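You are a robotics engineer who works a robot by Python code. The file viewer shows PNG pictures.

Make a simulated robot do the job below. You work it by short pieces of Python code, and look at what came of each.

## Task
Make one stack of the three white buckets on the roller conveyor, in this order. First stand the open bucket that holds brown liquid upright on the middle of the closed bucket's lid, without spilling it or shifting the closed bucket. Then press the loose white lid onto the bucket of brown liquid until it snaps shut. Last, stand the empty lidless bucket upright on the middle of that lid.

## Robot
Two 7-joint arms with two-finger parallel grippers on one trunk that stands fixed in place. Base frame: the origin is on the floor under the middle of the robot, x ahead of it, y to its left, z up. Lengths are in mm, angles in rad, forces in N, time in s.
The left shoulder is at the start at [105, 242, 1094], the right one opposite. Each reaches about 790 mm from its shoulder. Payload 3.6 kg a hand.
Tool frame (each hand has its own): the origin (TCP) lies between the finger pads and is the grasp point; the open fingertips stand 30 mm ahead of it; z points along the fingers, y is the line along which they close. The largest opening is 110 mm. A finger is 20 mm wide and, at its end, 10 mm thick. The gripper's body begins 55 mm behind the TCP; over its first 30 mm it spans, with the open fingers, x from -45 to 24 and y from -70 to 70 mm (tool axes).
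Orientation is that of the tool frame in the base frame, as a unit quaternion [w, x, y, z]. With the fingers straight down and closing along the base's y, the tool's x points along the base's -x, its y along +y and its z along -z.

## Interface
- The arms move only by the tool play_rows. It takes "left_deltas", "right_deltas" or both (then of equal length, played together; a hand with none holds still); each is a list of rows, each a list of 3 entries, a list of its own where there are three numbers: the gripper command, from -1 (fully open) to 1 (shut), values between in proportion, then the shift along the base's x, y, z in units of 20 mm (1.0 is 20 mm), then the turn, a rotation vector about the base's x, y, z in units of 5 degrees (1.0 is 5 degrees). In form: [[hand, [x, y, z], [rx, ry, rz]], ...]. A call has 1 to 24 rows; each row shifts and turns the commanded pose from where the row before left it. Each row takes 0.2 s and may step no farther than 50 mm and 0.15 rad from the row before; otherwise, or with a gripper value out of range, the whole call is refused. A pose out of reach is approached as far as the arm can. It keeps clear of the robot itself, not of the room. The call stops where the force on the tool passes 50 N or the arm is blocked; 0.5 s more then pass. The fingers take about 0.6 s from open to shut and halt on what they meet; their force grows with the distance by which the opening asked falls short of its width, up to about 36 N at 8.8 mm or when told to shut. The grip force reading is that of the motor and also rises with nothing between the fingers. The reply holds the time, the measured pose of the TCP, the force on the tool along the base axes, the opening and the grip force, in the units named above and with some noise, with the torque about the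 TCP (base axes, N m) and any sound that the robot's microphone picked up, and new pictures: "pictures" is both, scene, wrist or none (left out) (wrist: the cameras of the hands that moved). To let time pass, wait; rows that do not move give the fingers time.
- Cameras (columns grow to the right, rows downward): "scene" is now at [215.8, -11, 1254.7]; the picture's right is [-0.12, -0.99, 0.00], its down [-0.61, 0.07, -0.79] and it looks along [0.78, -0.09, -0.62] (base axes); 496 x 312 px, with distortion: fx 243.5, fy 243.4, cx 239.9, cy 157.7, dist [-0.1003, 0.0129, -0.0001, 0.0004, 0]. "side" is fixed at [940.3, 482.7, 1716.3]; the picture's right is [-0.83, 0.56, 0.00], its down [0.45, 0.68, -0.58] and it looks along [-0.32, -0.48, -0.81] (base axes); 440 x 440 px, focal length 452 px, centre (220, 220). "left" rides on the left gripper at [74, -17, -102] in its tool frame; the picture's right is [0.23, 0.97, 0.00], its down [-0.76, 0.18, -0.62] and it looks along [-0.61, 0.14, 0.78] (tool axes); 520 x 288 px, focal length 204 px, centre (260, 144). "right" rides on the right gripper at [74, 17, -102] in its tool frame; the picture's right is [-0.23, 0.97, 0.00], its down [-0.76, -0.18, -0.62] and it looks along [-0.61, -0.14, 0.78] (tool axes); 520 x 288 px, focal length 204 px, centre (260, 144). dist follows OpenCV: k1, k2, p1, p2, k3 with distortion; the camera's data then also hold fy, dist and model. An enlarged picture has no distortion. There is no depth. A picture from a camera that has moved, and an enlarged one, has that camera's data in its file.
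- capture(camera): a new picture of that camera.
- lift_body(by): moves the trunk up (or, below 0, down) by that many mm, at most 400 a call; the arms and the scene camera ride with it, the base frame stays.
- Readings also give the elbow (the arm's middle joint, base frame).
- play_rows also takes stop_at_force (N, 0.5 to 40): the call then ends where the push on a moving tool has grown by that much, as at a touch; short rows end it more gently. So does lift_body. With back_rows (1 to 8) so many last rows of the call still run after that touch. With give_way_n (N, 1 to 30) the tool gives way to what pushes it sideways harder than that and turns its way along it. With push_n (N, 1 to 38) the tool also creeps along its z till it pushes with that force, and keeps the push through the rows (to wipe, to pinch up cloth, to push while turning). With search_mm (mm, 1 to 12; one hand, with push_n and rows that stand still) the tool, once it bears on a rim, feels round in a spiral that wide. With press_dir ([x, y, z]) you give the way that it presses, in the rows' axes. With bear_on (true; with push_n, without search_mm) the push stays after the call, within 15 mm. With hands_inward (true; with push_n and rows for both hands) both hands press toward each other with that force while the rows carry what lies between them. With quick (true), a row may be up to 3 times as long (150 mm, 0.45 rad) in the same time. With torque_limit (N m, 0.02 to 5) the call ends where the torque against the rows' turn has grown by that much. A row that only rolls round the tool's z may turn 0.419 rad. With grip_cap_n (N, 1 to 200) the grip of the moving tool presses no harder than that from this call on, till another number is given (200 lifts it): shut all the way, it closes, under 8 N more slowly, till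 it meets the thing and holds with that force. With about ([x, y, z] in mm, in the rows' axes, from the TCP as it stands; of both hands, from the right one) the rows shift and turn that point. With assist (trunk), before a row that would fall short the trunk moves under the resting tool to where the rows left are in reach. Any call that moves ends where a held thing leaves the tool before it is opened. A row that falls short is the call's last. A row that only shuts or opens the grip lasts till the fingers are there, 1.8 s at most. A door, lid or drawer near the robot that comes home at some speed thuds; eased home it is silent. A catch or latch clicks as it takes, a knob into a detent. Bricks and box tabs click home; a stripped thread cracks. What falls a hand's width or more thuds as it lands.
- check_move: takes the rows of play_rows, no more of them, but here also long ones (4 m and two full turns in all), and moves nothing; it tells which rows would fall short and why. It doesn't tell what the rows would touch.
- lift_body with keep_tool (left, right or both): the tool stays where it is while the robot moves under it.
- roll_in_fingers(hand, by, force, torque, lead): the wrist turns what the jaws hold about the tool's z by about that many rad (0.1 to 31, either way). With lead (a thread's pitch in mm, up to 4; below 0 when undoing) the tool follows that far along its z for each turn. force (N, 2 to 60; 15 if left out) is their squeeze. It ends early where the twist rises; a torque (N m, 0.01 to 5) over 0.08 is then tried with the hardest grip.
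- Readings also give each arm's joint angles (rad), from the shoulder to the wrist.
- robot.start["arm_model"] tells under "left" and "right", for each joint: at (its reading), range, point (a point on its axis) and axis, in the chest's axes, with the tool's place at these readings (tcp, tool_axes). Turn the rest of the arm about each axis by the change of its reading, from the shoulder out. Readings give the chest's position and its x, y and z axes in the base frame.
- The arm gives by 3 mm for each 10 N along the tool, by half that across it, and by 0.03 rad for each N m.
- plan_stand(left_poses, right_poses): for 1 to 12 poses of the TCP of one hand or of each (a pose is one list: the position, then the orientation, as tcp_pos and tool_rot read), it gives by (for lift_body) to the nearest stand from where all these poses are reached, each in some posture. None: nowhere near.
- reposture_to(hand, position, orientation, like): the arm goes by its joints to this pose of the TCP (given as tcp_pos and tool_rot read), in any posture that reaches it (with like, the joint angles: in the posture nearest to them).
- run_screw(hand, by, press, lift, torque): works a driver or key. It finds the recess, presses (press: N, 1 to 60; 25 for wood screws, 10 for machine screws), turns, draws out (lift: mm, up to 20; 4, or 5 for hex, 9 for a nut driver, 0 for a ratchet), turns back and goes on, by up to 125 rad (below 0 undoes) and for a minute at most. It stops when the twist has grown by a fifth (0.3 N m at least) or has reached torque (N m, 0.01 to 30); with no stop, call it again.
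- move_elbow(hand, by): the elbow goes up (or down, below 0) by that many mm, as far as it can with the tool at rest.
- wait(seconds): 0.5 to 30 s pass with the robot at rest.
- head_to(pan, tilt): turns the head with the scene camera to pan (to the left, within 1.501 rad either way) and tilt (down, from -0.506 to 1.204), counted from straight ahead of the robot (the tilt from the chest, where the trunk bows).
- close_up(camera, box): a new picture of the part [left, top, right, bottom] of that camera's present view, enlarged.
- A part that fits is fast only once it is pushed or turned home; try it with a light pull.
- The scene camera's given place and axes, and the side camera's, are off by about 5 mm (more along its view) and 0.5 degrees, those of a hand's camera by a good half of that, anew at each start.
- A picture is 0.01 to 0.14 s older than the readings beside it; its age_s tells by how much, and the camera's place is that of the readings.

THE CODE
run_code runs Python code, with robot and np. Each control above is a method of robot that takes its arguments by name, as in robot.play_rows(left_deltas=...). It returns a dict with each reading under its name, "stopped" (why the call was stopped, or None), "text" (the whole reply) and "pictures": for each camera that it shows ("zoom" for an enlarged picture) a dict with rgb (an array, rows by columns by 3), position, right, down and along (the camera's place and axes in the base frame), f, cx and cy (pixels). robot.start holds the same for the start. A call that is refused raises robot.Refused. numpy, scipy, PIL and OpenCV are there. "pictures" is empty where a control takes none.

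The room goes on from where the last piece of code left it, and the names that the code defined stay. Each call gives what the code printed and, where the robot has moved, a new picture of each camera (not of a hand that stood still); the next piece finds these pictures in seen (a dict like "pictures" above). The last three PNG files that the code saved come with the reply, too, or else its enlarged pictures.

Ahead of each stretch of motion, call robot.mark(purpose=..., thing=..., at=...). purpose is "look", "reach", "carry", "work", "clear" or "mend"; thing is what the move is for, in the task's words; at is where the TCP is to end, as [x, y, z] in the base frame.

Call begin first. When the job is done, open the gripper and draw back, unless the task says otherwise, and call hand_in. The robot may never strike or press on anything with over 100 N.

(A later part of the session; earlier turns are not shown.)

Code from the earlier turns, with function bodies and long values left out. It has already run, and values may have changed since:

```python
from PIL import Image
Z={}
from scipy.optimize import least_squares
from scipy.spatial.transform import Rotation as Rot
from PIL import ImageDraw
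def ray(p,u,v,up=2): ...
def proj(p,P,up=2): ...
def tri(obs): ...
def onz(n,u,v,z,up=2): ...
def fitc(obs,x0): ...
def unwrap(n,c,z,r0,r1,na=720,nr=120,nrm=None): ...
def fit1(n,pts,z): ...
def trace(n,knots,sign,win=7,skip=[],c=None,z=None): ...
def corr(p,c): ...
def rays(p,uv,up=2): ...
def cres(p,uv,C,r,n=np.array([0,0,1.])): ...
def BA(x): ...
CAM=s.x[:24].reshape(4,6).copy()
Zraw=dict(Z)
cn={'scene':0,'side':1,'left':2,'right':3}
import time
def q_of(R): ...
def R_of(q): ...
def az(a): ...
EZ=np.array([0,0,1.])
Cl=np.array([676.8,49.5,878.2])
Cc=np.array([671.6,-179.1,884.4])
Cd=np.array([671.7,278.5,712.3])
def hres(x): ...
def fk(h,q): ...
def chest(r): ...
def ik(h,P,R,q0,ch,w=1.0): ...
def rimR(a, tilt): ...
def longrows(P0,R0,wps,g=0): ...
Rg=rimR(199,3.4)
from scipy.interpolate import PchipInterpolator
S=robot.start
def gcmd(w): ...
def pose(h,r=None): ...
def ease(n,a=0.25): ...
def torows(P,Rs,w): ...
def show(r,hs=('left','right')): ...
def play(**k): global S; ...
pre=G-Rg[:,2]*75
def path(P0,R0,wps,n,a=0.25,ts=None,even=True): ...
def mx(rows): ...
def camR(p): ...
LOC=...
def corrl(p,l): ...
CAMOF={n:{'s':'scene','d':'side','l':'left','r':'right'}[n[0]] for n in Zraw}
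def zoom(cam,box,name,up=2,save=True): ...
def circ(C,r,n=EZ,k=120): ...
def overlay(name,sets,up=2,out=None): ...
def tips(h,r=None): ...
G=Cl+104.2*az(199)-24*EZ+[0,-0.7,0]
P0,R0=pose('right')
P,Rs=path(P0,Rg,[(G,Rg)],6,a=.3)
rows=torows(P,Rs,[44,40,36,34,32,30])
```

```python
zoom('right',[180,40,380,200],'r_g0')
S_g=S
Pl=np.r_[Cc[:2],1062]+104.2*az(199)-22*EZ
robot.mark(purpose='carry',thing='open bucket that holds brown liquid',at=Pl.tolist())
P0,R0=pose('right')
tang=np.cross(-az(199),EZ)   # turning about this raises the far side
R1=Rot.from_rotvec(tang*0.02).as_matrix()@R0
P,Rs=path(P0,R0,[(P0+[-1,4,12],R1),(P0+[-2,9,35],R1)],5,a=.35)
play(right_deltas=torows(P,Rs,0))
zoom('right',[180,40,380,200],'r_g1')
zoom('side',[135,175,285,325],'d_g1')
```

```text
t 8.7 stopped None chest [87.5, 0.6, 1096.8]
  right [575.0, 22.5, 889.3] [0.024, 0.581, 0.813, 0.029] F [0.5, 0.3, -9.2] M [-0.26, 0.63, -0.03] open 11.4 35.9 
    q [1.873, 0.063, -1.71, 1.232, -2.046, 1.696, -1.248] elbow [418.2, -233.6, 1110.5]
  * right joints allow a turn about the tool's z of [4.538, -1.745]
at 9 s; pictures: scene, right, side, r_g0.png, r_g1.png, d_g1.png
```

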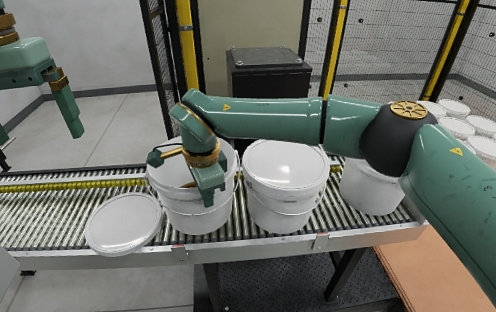

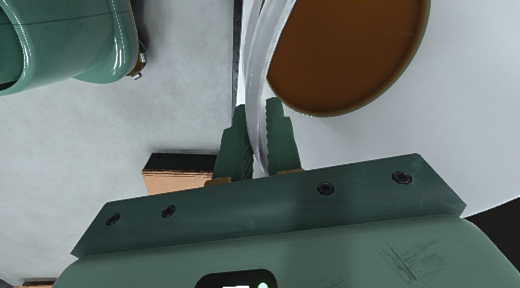

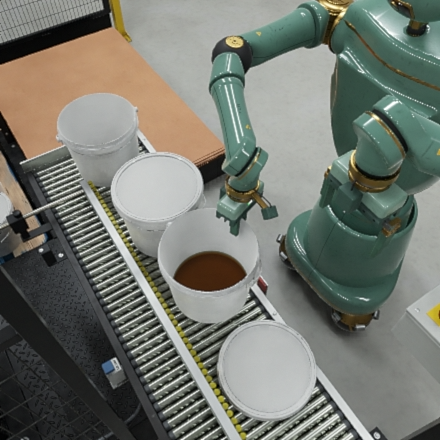

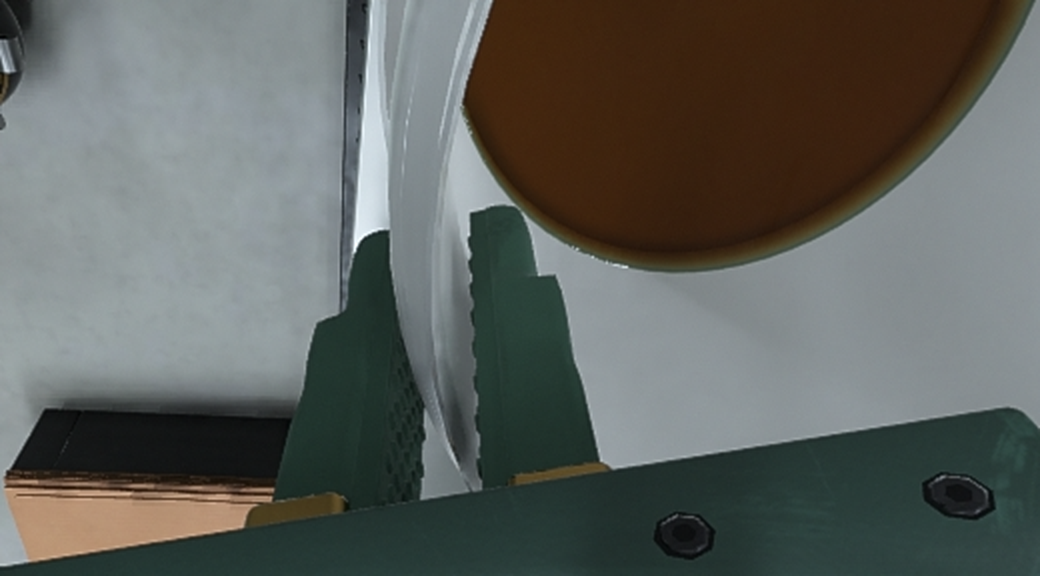

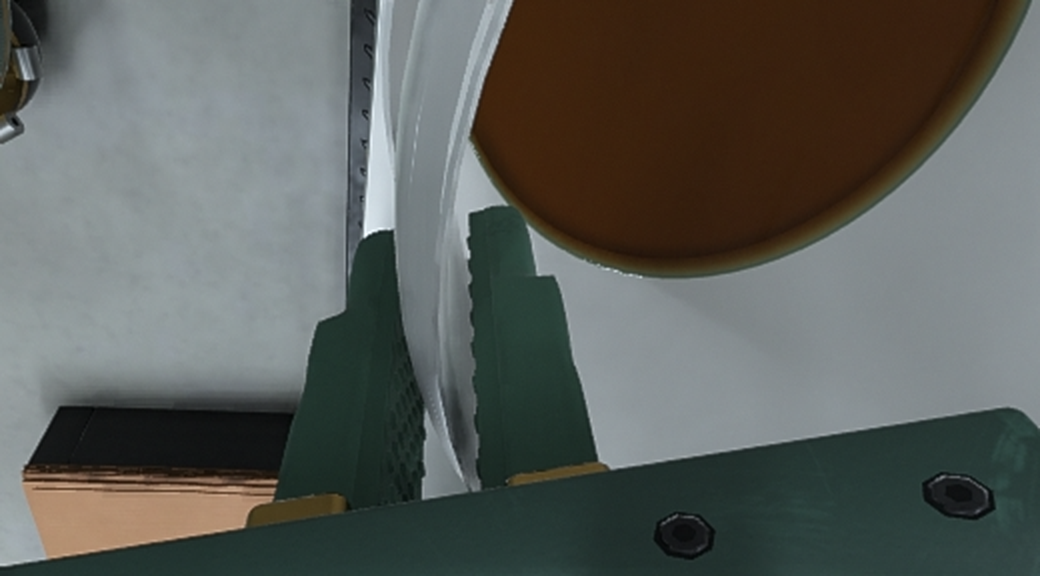

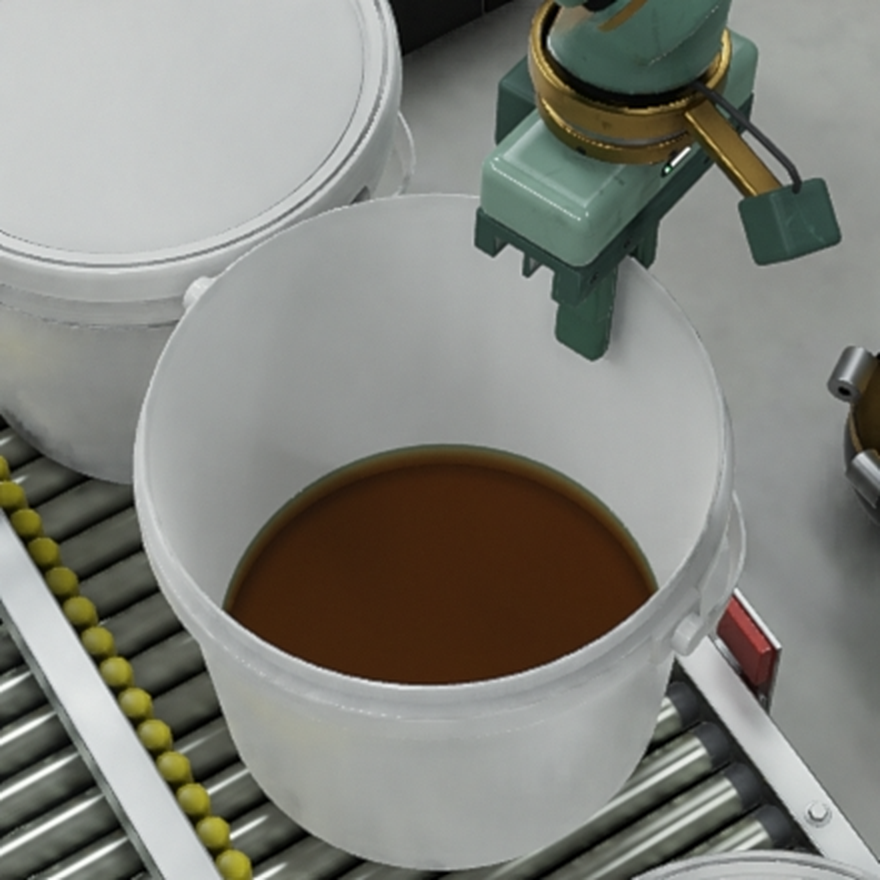

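```python
HB=178.2;RB=93.0;RR=103.6
def fitb(rim,bot,x0,rr=RR):
    def res(x):
        n=np.array([x[3],x[4],1.]);n/=np.linalg.norm(n);o=[]
        for k,uv in rim.items():o+=list(cres(Z[k],np.array(uv,float),x[:3],rr,n))
        for k,uv in bot.items():o+=list(cres(Z[k],np.array(uv,float),x[:3]-HB*n,RB,n))
        return o
    s=least_squares(res,np.r_[x0,0,0],x_scale='jac',loss='soft_l1');n=np.array([s.x[3],s.x[4],1.]);n/=np.linalg.norm(n)
    print('rim',s.x[:3].round(1),'n',n.round(3),'bottom',(s.x[:3]-HB*n).round(1),'rms',np.std(s.fun).round(2));return s.x[:3],n
C,n=fitb({'d_g1':[(430,194),(320,212),(240,256),(180,325),(143,430),(160,530),(225,612),(320,668),(440,686),(560,660),(660,590),(718,490),(718,390),(680,312)]},{'d_g1':[(290,815),(360,856),(440,869),(530,853),(610,800)]},[675,58,905])
zoom('scene',[135,125,255,245],'s_g1',save=False);overlay('s_g1',[circ(C,RR,n),circ(C-HB*n,RB,n),circ(Cc,104.9)])
zoom('right',None,'r_g2',save=False);overlay('r_g2',[circ(C,RR,n),circ(C-HB*n,RB,n),circ(Cc,104.9)])
overlay('d_g1',[circ(C,RR,n),circ(C-HB*n,RB,n),circ(Cc,104.9)])
```

```text
rim [674.5  53.8 913.5] n [ 0.    -0.005  1.   ] bottom [674.5  54.7 735.3] rms 0.51
at 9 s; pictures: s_g1.png, r_g2.png, d_g1.png
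```

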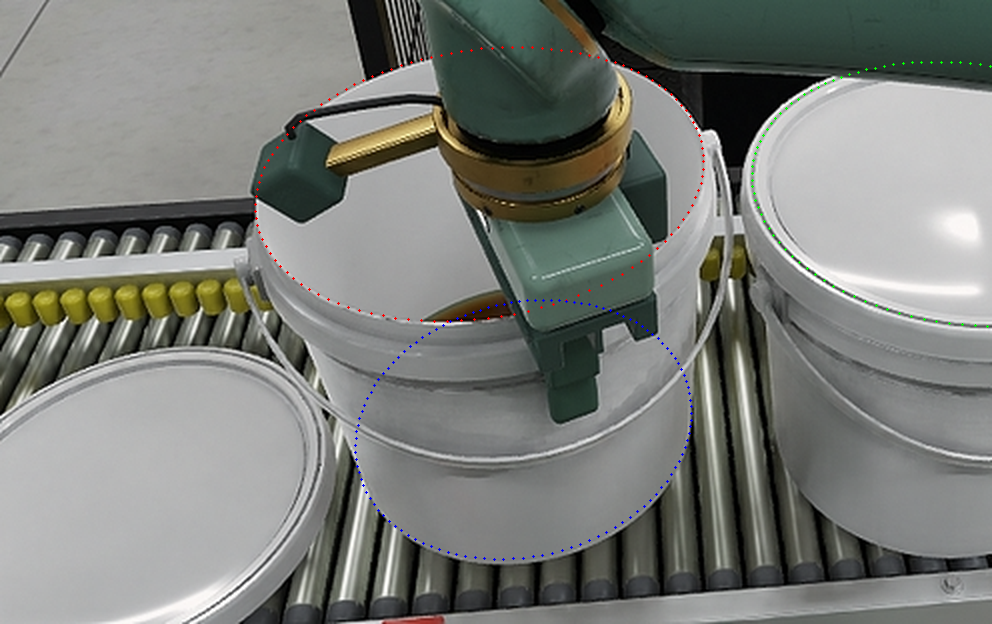

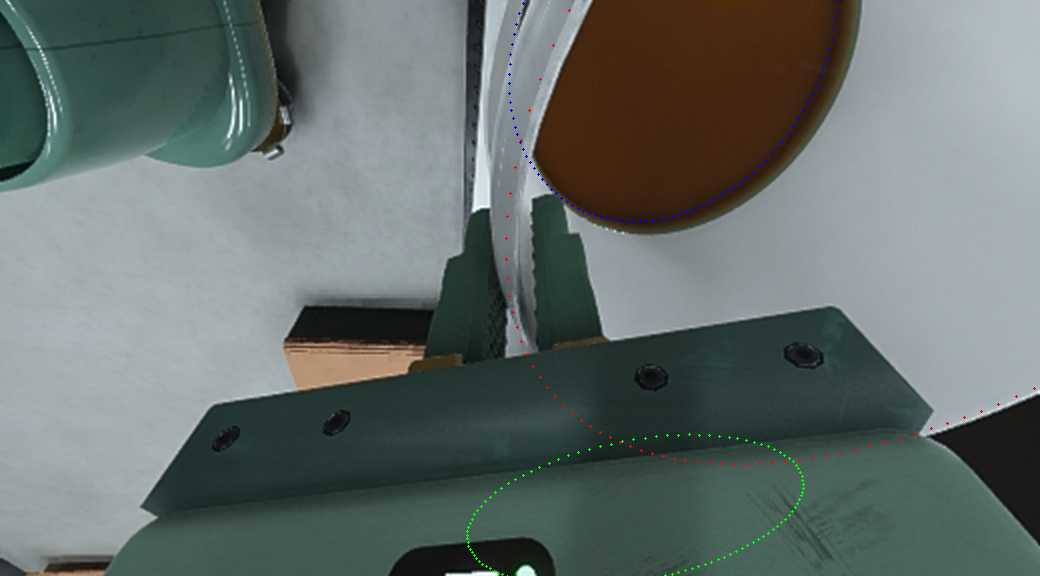

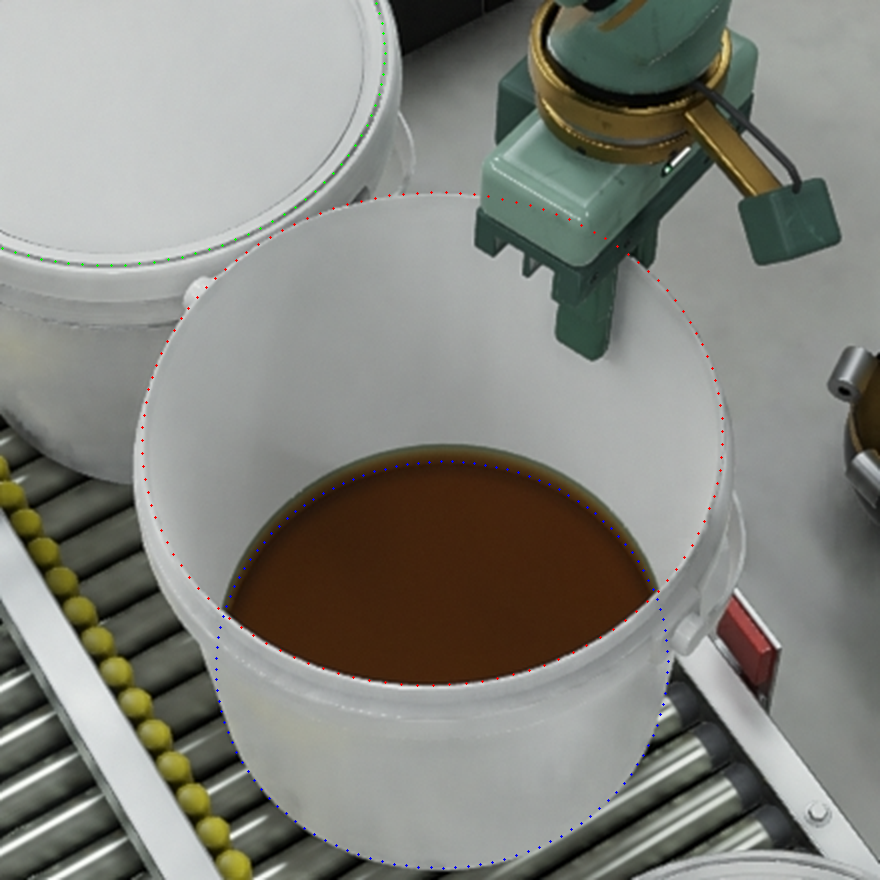

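```python
P0,R0=pose('right')
off=np.array([99.3,31.8])
Hv=np.r_[Cc[:2]-off,1056]
P,Rs=path(P0,R0,[(np.array([575,27,970]),R0),(np.array([575,26,1045]),R0),(np.array([574.5,0,1074]),R0),(np.array([573,-100,1080]),R0),(Hv+[0,25,14],R0),(Hv,R0)],22,a=.2)
rows=torows(P,Rs,0);print(mx(rows),P.round()[:, 1:].tolist(),robot.check_move(right_deltas=rows)['text'])
robot.mark(purpose='carry',thing='open bucket that holds brown liquid',at=[Hv[0],Hv[1],1038])
play(right_deltas=rows)
P1,R1=pose('right');C=P1+np.r_[off,22]
zoom('scene',[215,60,365,200],'s_h1',save=False);overlay('s_h1',[circ(C,RR),circ(C-HB*EZ,RB),circ(Cc,104.9)])
zoom('side',[75,90,225,240],'d_h1',save=False);overlay('d_h1',[circ(C,RR),circ(C-HB*EZ,RB),circ(Cc,104.9)])
```

```text
(np.float64(21.9), np.float64(0.0)) [[22.0, 889.0], [23.0, 893.0], [24.0, 904.0], [25.0, 921.0], [26.0, 942.0], [27.0, 964.0], [27.0, 986.0], [27.0, 1008.0], [26.0, 1030.0], [24.0, 1051.0], [11.0, 1068.0], [-9.0, 1075.0], [-31.0, 1078.0], [-53.0, 1079.0], [-75.0, 1080.0], [-97.0, 1080.0], [-119.0, 1079.0], [-141.0, 1078.0], [-162.0, 1075.0], [-183.0, 1071.0], [-198.0, 1064.0], [-208.0, 1058.0], [-211.0, 1056.0]] every row is in reach
t 14.2 stopped None chest [90.3, -0.2, 1088.5]
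  right [572.6, -210.7, 1057.6] [0.022, 0.581, 0.813, 0.032] F [0.3, -0.1, -8.3] M [-0.22, 0.81, 0.01] open 11.4 35.6 
    q [2.302, 0.654, -1.766, 1.508, -1.895, 1.99, -1.723] elbow [346.4, -407.2, 1199.8]
  * right joints allow a turn about the tool's z of [5.236, -1.222]
at 14 s; pictures: scene, right, side, s_h1.png, d_h1.png
```

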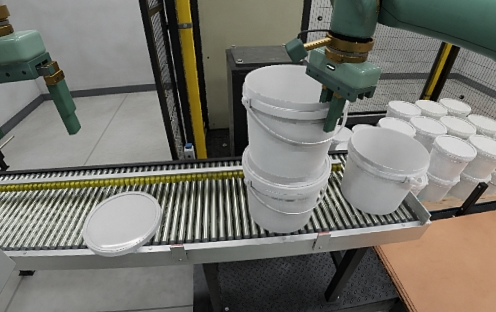

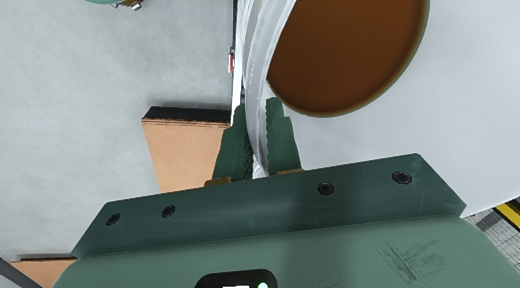

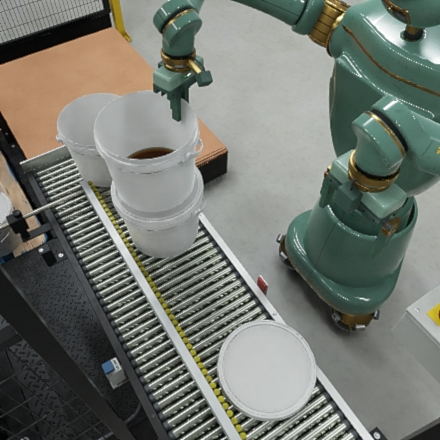

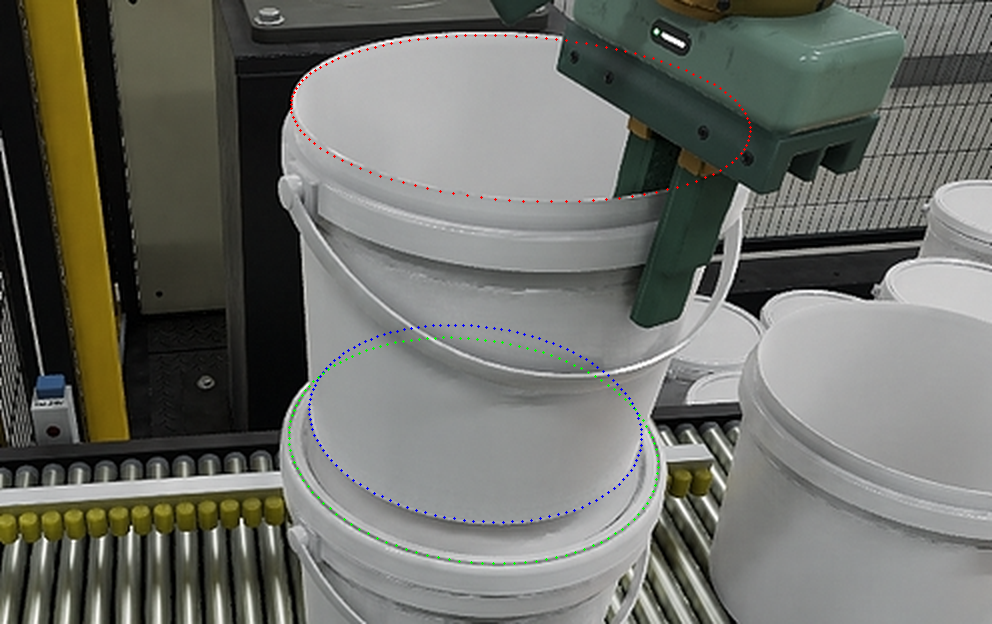

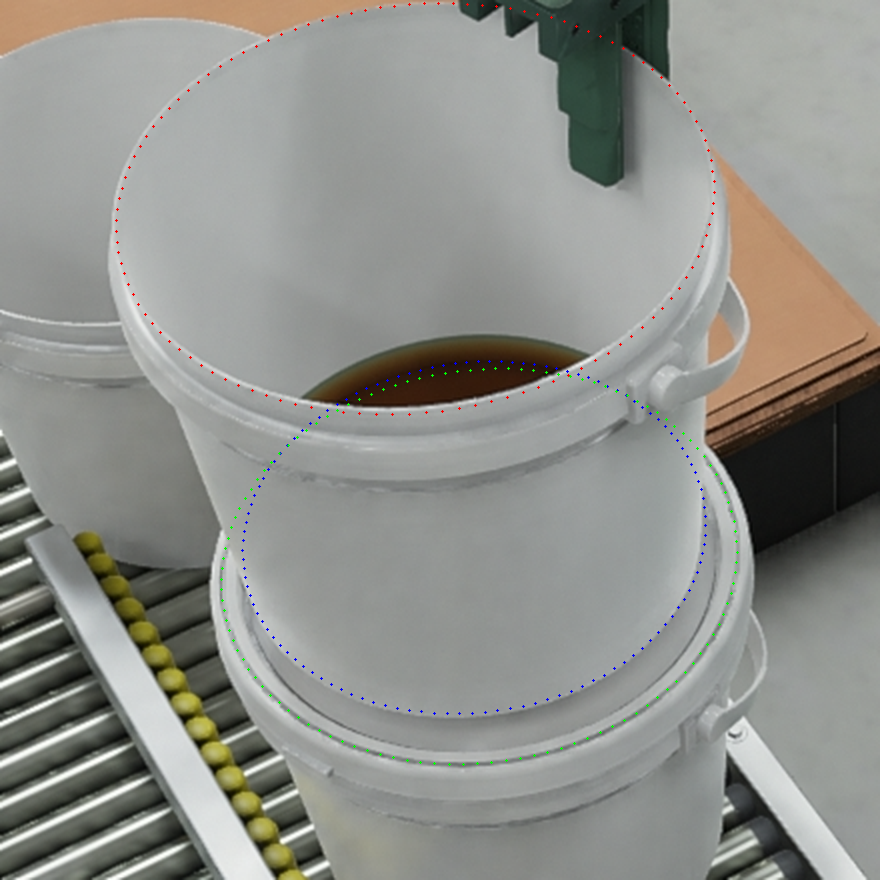

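```python
z3=[0,0,0]
rv=(-np.degrees(tang*0.008)/5/2).tolist()
rows=[[1,[-0.01,-0.01,-0.25],rv],[1,[0,0,-0.25],rv],[1,[0,0,-0.22],z3],[1,[0,0,-0.15],z3]]+[[1,[0,0,-0.08],z3]]*9
play(right_deltas=rows,stop_at_force=5,about=[off[0],off[1],-157])
```

```text
t 16.1 stopped stopped in row 7 (right hand): the force on the tool changed by as much as was asked; the commanded pose now lies on the row's line, as far along as the tool got chest [90.3, -0.1, 1088.4]
  right [571.9, -207.6, 1041.5] [0.021, 0.58, 0.814, 0.028] F [0.1, -0.1, -7.8] M [-0.21, 0.77, 0.0] open 11.4 35.3 
    q [2.271, 0.654, -1.768, 1.529, -1.904, 1.962, -1.691] elbow [351.6, -408.2, 1193.2]
  * right joints allow a turn about the tool's z of [5.061, -1.222]
  * stopped in row 7 (right hand) the force on the tool changed by as much as was asked; the commanded pose now lies on the row's line, as far along as the tool got
at 16 s; pictures: scene, right, side
```

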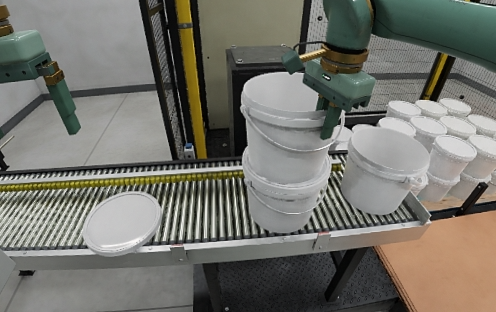

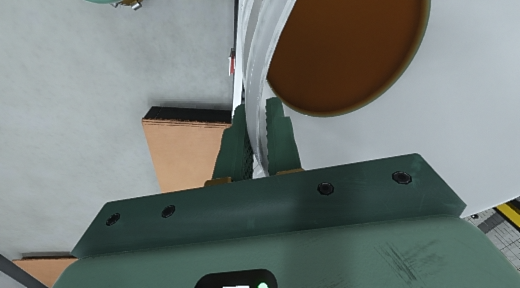

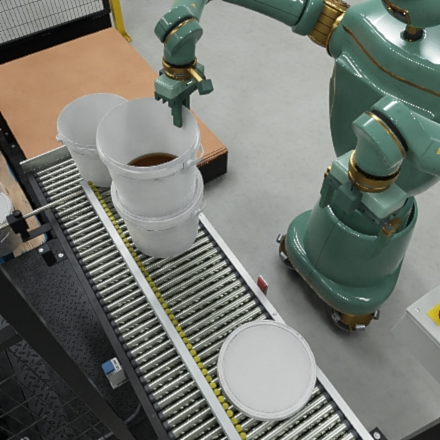

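```python
print(S['text'])
offT=R1.T@np.r_[off,22];nT=R1.T@EZ
P2,R2=pose('right');C=P2+R2@offT;n=R2@nT;print(C,n,C-HB*n)
zoom('scene',[235,140,340,200],'s_h2');overlay('s_h2',[circ(C-HB*n,RB,n,60),circ(Cc,104.9,k=60)])
zoom('side',[105,140,210,245],'d_h2');overlay('d_h2',[circ(C-HB*n,RB,n,60),circ(Cc,104.9,k=60)])
```

```text
t: 16.1
left_tcp_pos: [513.3, 248.9, 1120.9]
left_tool_rot: [-0.001, -0.001, 1.0, 0.001]
left_ft_force: [0.3, 0.3, 0.4]
left_wrist_torque: [0.0, 0.0, 0.0]
left_opening: 110.0
left_finger_force: 0.1
left_joint angles: [2.475, 0.759, -1.777, 1.581, 2.88, -2.288, 1.669]
left_elbow: [305.8, 436.0, 1231.8]
right_tcp_pos: [571.9, -207.6, 1041.5]
right_tool_rot: [0.021, 0.58, 0.814, 0.028]
right_ft_force: [0.1, -0.1, -7.8]
right_wrist_torque: [-0.21, 0.77, 0.0]
right_opening: 11.4
right_finger_force: 35.3
right_joint angles: [2.271, 0.654, -1.768, 1.529, -1.904, 1.962, -1.691]
right_elbow: [351.6, -408.2, 1193.2]
right joints allow a turn about the tool's z of: [5.061, -1.222]
trunk travel left (down, up): [-202.0, 561.0]
chest position: [90.3, -0.1, 1088.4]
chest axes: [[0.9682, 0.0001, -0.2501], [0.0, 1.0, 0.0001], [0.2501, -0.0001, 0.9682]]
head pan, tilt: [-0.115, 0.665]
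stopped in row 7 (right hand): the force on the tool changed by as much as was asked; the commanded pose now lies on the row's line, as far along as the tool got
[ 671.24948484 -175.41652057 1062.70456353] [0.00624584 0.00545761 0.9999656 ] [ 670.13647603 -176.38906637  884.51069336]
at 16 s; pictures: s_h2.png, d_h2.png
```

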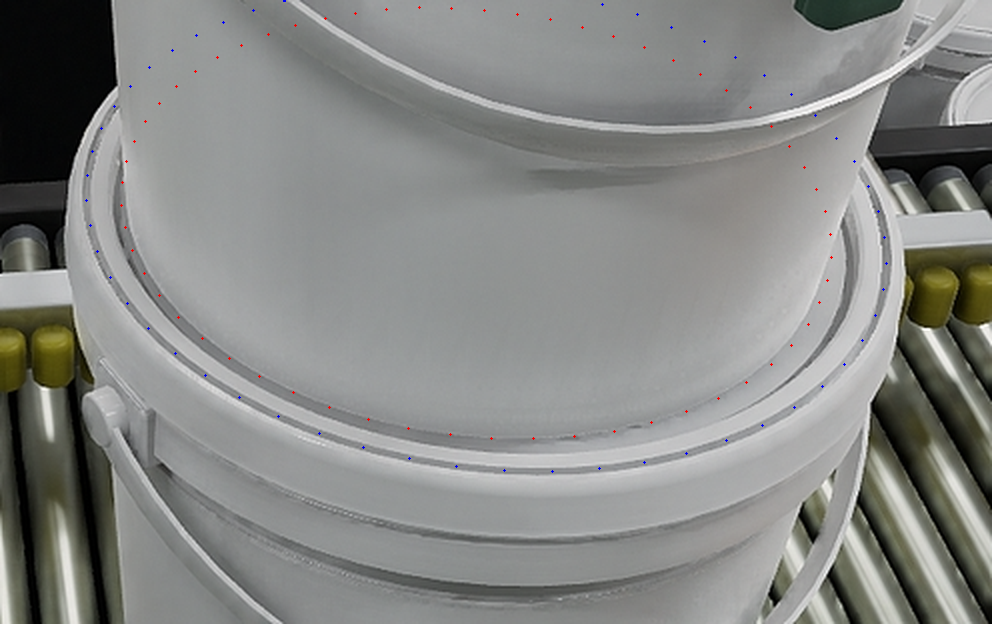

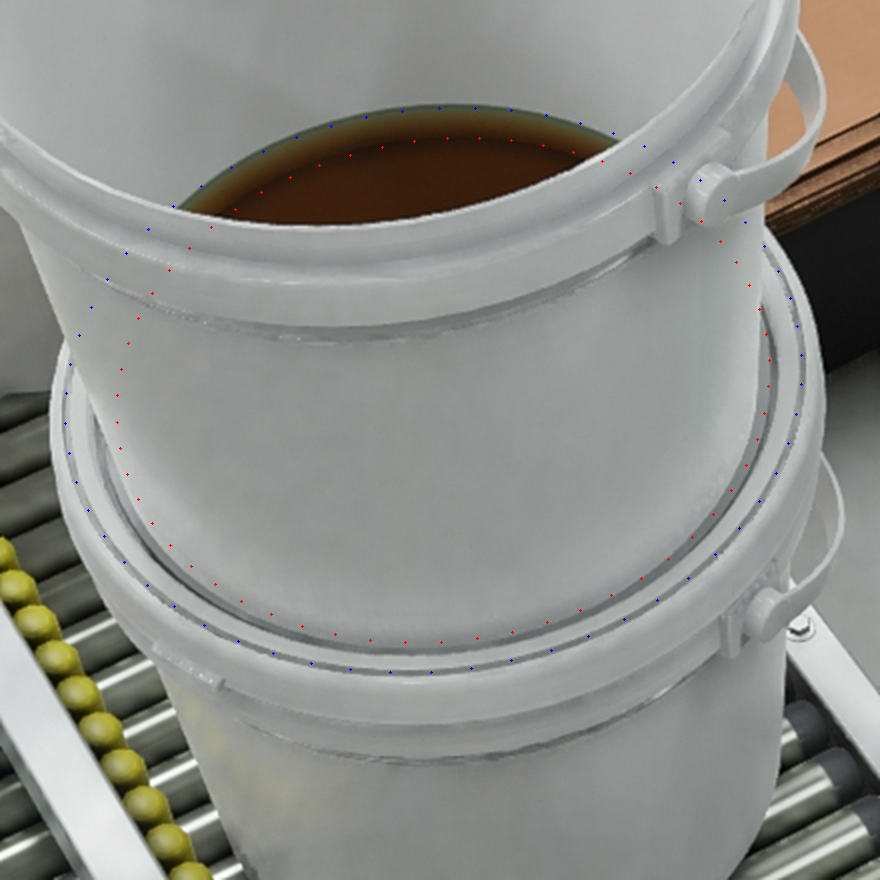

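```python
rows=[[1,[-0.04,-0.08,0],z3],[1,[-0.03,-0.06,-0.04],z3],[1,[0,0,-0.08],z3],[1,[0,0,-0.08],z3],[1,z3,z3],[1,z3,z3]]
play(right_deltas=rows)
P2,R2=pose('right');C=P2+R2@offT;n=R2@nT;print(C,n,C-HB*n)
zoom('scene',[235,140,340,200],'s_h3');overlay('s_h3',[circ([*Cc[:2],882],RB,EZ,60),circ(Cc,104.9,k=60)])
zoom('side',[105,140,210,245],'d_h3');overlay('d_h3',[circ([*Cc[:2],882],RB,EZ,60),circ(Cc,104.9,k=60)])
```

```text
t 17.4 stopped None chest [90.4, -0.2, 1088.9]
  right [572.7, -212.3, 1040.8] [0.023, 0.58, 0.814, 0.031] F [-0.6, 1.0, 0.6] M [-0.21, 0.59, 0.02] open 11.4 35.6 
    q [2.269, 0.668, -1.768, 1.536, -1.906, 1.957, -1.693] elbow [347.4, -414.1, 1191.2]
  * left_mean force [0.04, 0.36, -0.26]
  * right_mean force [-0.35, 0.98, 1.29]
  * right joints allow a turn about the tool's z of [5.061, -1.222]
[ 671.9037222  -180.17044316 1062.75547948] [-0.00048775  0.00289459  0.99999569] [ 671.99063941 -180.68625867  884.55624721]
at 17 s; pictures: scene, right, side, s_h3.png, d_h3.png
```

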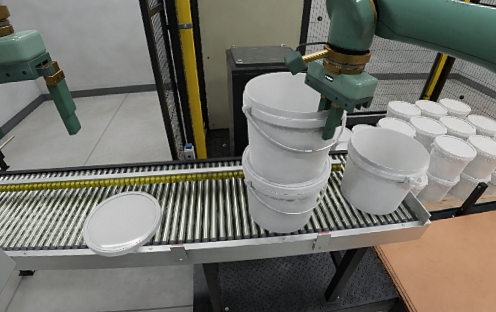

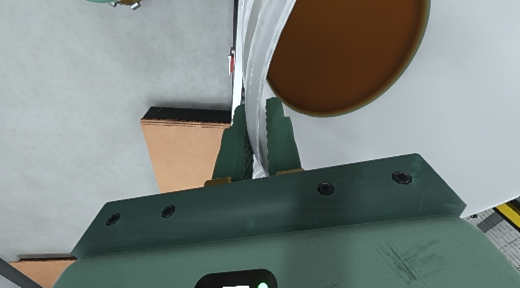

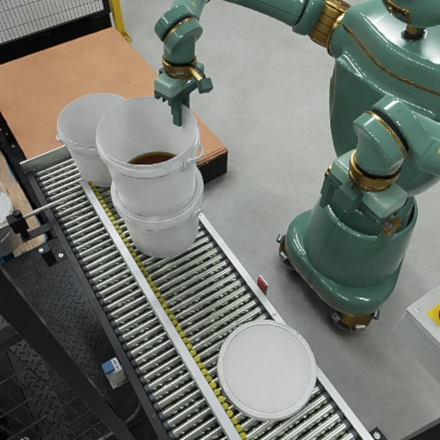

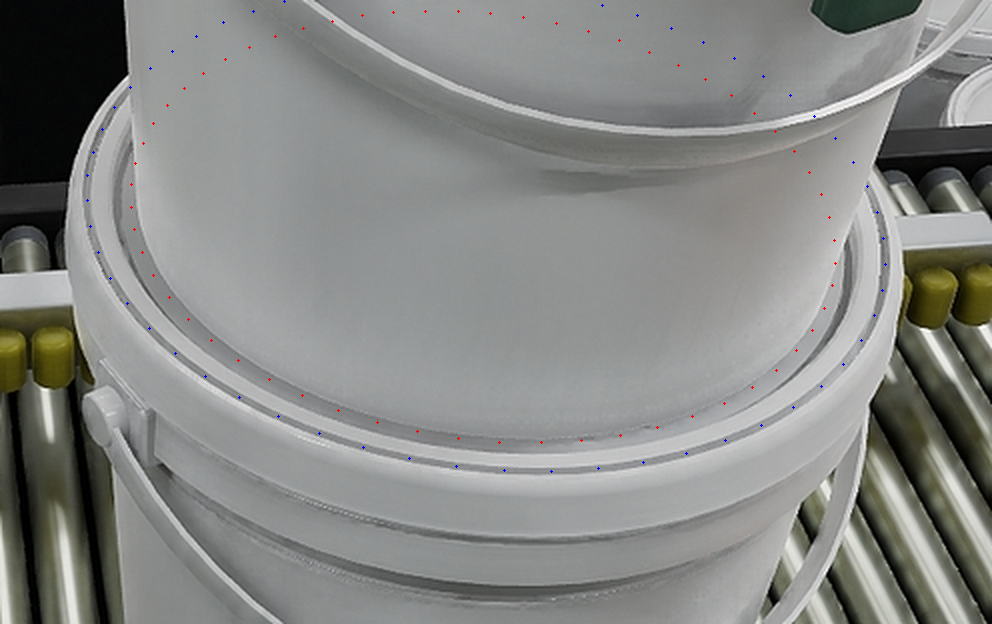

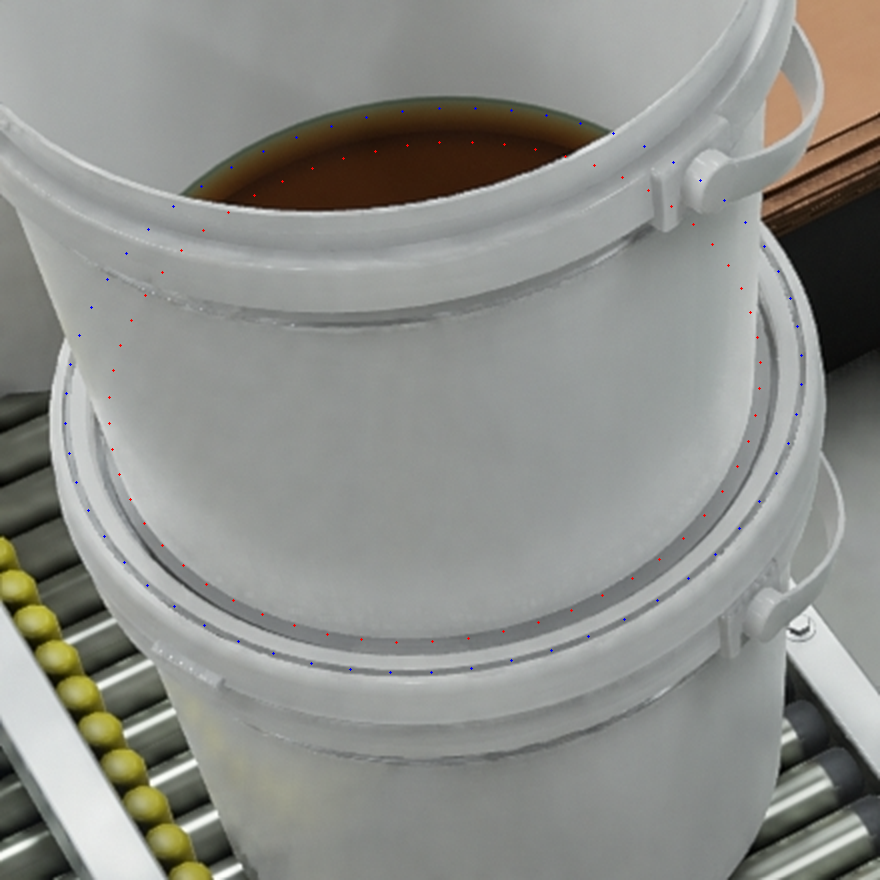

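```python
S_set=S
def prof(obs,C):
    def res(x):
        return np.concatenate([cres(Z[k],np.array(uv,float),C+x[1]*EZ,x[0]) for k,uv in obs.items()])
    s=least_squares(res,[100,-5]);return s.x.round(1),s.fun.round(1)
print('skirt bottom closed',prof({'d_h3':[(420,724),(300,713),(560,699),(660,652),(760,568),(100,578),(55,470),(818,440)],'s_h3':[(530,538),(400,525),(250,472),(700,517),(800,463),(130,385),(76,300),(895,345)]},Cc))
print('skirt bottom loose',prof({'s_lid2':[(520,519),(400,507),(700,493),(820,452),(260,456),(180,370)],'d_lid2':[(720,769),(560,749),(420,688),(280,587),(150,405),(80,230)]},Cd))
ims=[]
for n,C in(('s_lid',Cd),('d_lid',Cd),('l_lid',Cd),('s_cl',Cc),('d_cl',Cc),('r_cl',Cc)):
    U=unwrap(n,C,C[2],85,115,na=1080,nr=121);U=np.clip((U-110)*2,0,255);U[::20,::12]=[255,0,0];ims.append(U)
Image.fromarray(np.vstack(ims).astype(np.uint8)).save('u3.png')
zoom('side',[260,310,333,383],'d_lid3');zoom('scene',[115,185,170,220],'s_lid3')
```

```text
skirt bottom closed (array([110.4, -16. ]), array([ 0.1,  0.6, -0.5, -1.1, -0.5, -1. ,  0.8, -0.6,  0.3,  0.6,  0.2,  0.8, -1.1,  0.2,  0.4,  0.9]))
skirt bottom loose (array([110.6, -15.9]), array([ 0.1, -0.1,  0.1, -0. ,  0.8,  0.7,  0.4,  0.6, -0.2, -0.3, -1.6, -0.3]))
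at 17 s; pictures: u3.png, d_lid3.png, s_lid3.png
```

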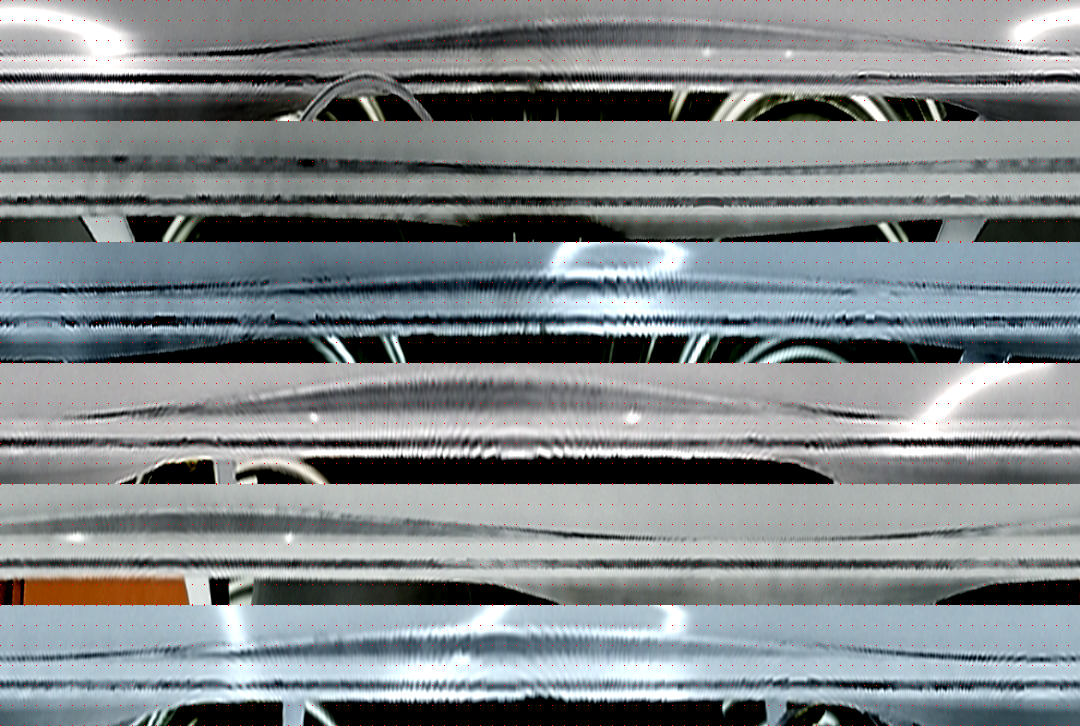

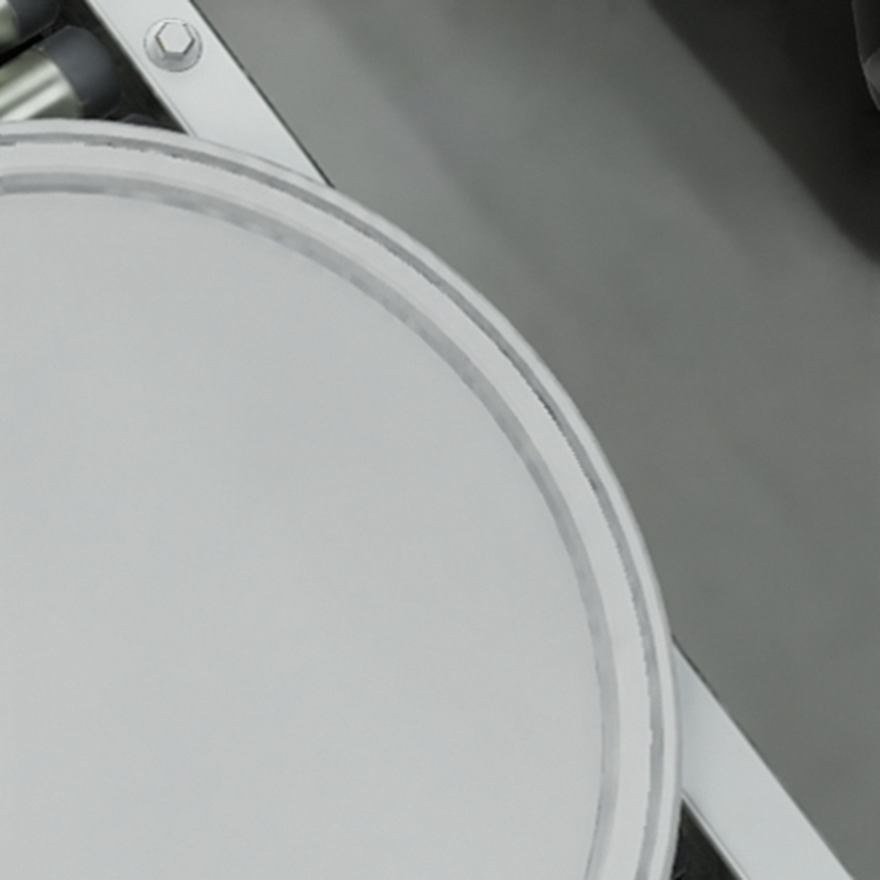

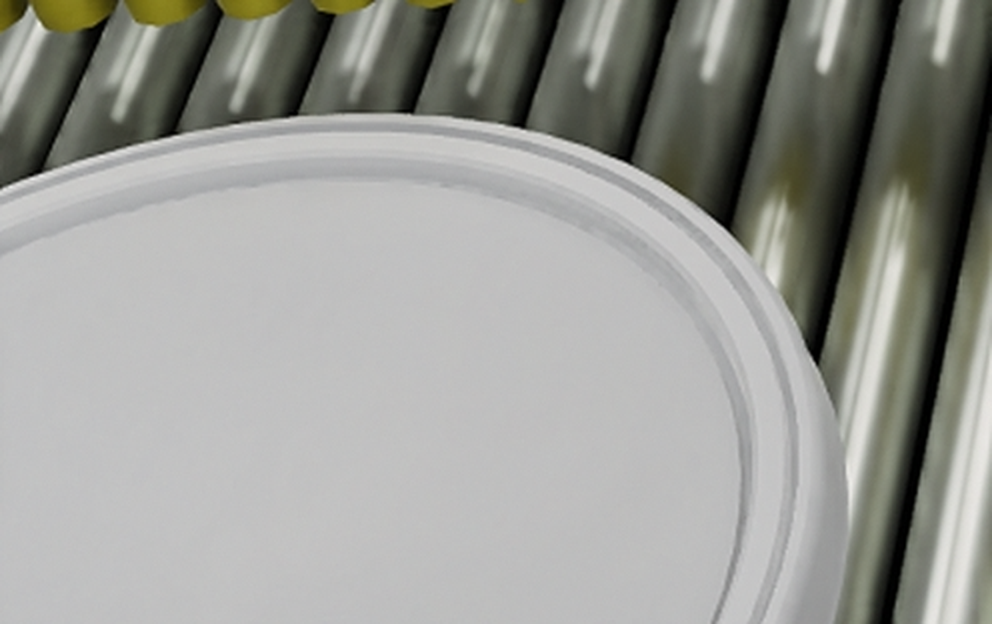

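```python
def chest_at(by):
    d=-by+8.7;pit=0.241+0.00136*d+1.2e-6*d*d
    return np.array([87.4+0.33*d+5e-4*d*d,0,1097.1-d]),Rot.from_rotvec([0,pit,0]).as_matrix()
def Rz(d):return Rot.from_rotvec([0,0,np.radians(d)]).as_matrix()
def lidpose(h,Cb,psi,th,gap=0,xs=1,clr=2.5,w=0):
    # Cb: centre of the skirt's lower edge. Side faces of the shut fingers lie on the skirt.
    s=1 if h=='left' else -1;t=np.radians(th)
    z=np.array([np.sin(t),0,-np.cos(t)]);x=np.array([0,xs,0.]);R=np.c_[x,np.cross(z,x),z]
    tip=np.array([4+6*np.sin(t)-4,s*(110.3+10+gap),clr+(10+w/2)*np.sin(t)])
    return Cb+Rz(psi)@(tip-30*z),Rz(psi)@R
def boxd(P):
    def d(lo,hi):return np.linalg.norm(np.maximum(0,np.maximum(np.array(lo)-P,P-np.array(hi))),axis=-1)
    return np.minimum(d([200,390,820],[462,800,946]),d([220,415,820],[440,780,990]))
def armpts(h,q,ch):
    p,R,pts=fk(h,q);W=(ch[1]@np.vstack([pts,p]).T).T+ch[0];t=np.linspace(0,1,15)[:,None]
    return np.vstack([W[1]+t*(W[3]-W[1]),W[3]+t*(W[5]-W[3]),W[5]+t*(W[7]-W[5])*.7])
def stackd(P,top=1070):
    return np.hypot(np.maximum(0,np.linalg.norm(P[:,:2]-Cc[:2],axis=1)-120),np.maximum(0,P[:,2]-top))
def sim(h,q,P,Rs,chs,verbose=False):
    out=[]
    for p,R,ch in zip(P,Rs,chs):
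        q,e,el=ik(h,p,R,q,ch);A=armpts(h,q,ch);out.append((q,e,el,boxd(A).min(),stackd(A).min()))
        if verbose:print(h,p.round(),q.round(2),round(e,1),el,round(out[-1][3]),round(out[-1][4]))
    return out
Lb=np.r_[Cd[:2],696.4];Sb=np.r_[Cc[:2],1062+18]
qL=np.array(S['left_joint angles']);qR=np.array(S['right_joint angles'])
t0=time.time()
for by in(-60,-100,-140):
  for psi in(10,25,40):
    for h,th,xs in(('right',50,1),('left',30,1),('left',30,-1)):
        T_=lidpose(h,Lb,psi,th,xs=xs);P,Rs=path(*pose(h),[T_],10,a=.01)
        o=sim(h,qL if h=='left' else qR,P,Rs,[chest_at(b) for b in np.linspace(0,by,11)])
        print(by,psi,h,th,xs,o[-1][0].round(2),round(max(x[1] for x in o),1),o[-1][2],'box',round(o[-1][3]),'stack',round(o[-1][4]))
print(time.time()-t0)
```

```text
-60 10 right 50 1 [ 1.73 -0.37 -2.05  0.81 -2.67  1.04 -0.28] 0.1 [ 405. -104.  960.] box 268 stack 150
-60 10 left 30 1 [ 1.59  1.08 -1.54  1.63  1.29 -1.13 -0.35] 1.3 [295. 503. 969.] box 0 stack 451
-60 10 left 30 -1 [ 1.14  1.   -0.9   1.63  1.23 -1.39  2.7 ] 1.3 [279. 491. 904.] box 0 stack 451
-60 25 right 50 1 [ 1.67 -0.33 -1.92  0.66 -2.51  0.71 -0.62] 0.1 [ 407. -116.  944.] box 310 stack 128
-60 25 left 30 1 [ 1.61  1.08 -1.59  1.77  1.23 -1.36  0.14] 1.3 [296. 503. 971.] box 0 stack 422
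-60 25 left 30 -1 [ 0.75  0.1   0.23  1.77  0.6  -2.07  2.41] 1.3 [281. 279. 750.] box 62 stack 422
-60 40 right 50 1 [ 1.56 -0.4  -1.57  0.31 -2.02  0.49 -1.58] 8.5 [390. -93. 928.] box 341 stack 118
-60 40 left 30 1 [ 1.64  1.03 -1.64  1.86  1.29 -1.61  0.6 ] 1.3 [310. 494. 971.] box 0 stack 387
-60 40 left 30 -1 [ 2.31  0.83 -2.57  1.59  1.86 -0.84  3.  ] 43.1 [ 345.  461. 1086.] box 17 stack 443
-100 10 right 50 1 [ 1.94 -0.33 -2.06  1.02 -2.63  1.14 -0.24] 0.1 [ 434. -117.  959.] box 268 stack 124
-100 10 left 30 1 [ 1.72  1.15 -1.52  1.75  1.37 -1.24 -0.31] 1.3 [295. 515. 944.] box 0 stack 451
-100 10 left 30 -1 [ 1.39  1.12 -1.09  1.75  1.35 -1.4   2.79] 1.3 [288. 511. 904.] box 0 stack 451
-100 25 right 50 1 [ 1.89 -0.25 -1.99  0.93 -2.51  0.82 -0.49] 0.0 [ 440. -137.  945.] box 310 stack 102
-100 25 left 30 1 [ 1.76  1.15 -1.58  1.89  1.33 -1.46  0.17] 1.3 [297. 515. 948.] box 0 stack 422
-100 25 left 30 -1 [ 0.89 -0.02  0.34  1.89  0.59 -2.27  2.37] 1.3 [316. 246. 717.] box 69 stack 415
-100 40 right 50 1 [ 1.74 -0.29 -1.68  0.6  -2.15  0.61 -1.3 ] 0.1 [ 429. -124.  910.] box 342 stack 94
-100 40 left 30 1 [ 1.8   1.09 -1.65  1.97  1.4  -1.72  0.64] 1.3 [314. 505. 950.] box 0 stack 387
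-100 40 left 30 -1 [ 2.51  0.93 -2.57  1.71  1.86 -0.95  3.  ] 45.9 [ 331.  482. 1062.] box 4 stack 449
-140 10 right 50 1 [ 2.14 -0.3  -2.04  1.18 -2.59  1.23 -0.22] 0.1 [ 455. -126.  956.] box 268 stack 103
-140 10 left 30 1 [ 1.86  1.22 -1.5   1.85  1.46 -1.36 -0.28] 1.3 [297. 525. 918.] box 0 stack 451
-140 10 left 30 -1 [ 1.79  1.22 -1.41  1.85  1.46 -1.39  2.86] 1.3 [296. 525. 911.] box 0 stack 451
-140 25 right 50 1 [ 2.09 -0.21 -2.    1.11 -2.49  0.9  -0.43] 0.0 [ 464. -150.  944.] box 310 stack 82
-140 25 left 30 1 [ 1.91  1.21 -1.57  1.99  1.44 -1.57  0.2 ] 1.3 [300. 524. 922.] box 0 stack 422
-140 25 left 30 -1 [ 2.72  1.06 -2.57  1.87  1.65 -1.01  3.  ] 23.9 [ 310.  506. 1025.] box 0 stack 453
-140 40 right 50 1 [ 1.94 -0.19 -1.78  0.87 -2.23  0.69 -1.05] 0.0 [ 463. -153.  905.] box 342 stack 67
-140 40 left 30 1 [ 1.97  1.15 -1.65  2.08  1.53 -1.83  0.68] 1.3 [319. 514. 927.] box 0 stack 387
-140 40 left 30 -1 [ 2.72  1.03 -2.57  1.82  1.88 -1.07  3.  ] 53.1 [ 315.  501. 1031.] box 0 stack 452
7.4991614818573
at 17 s; pictures: none, as the robot has not moved
```

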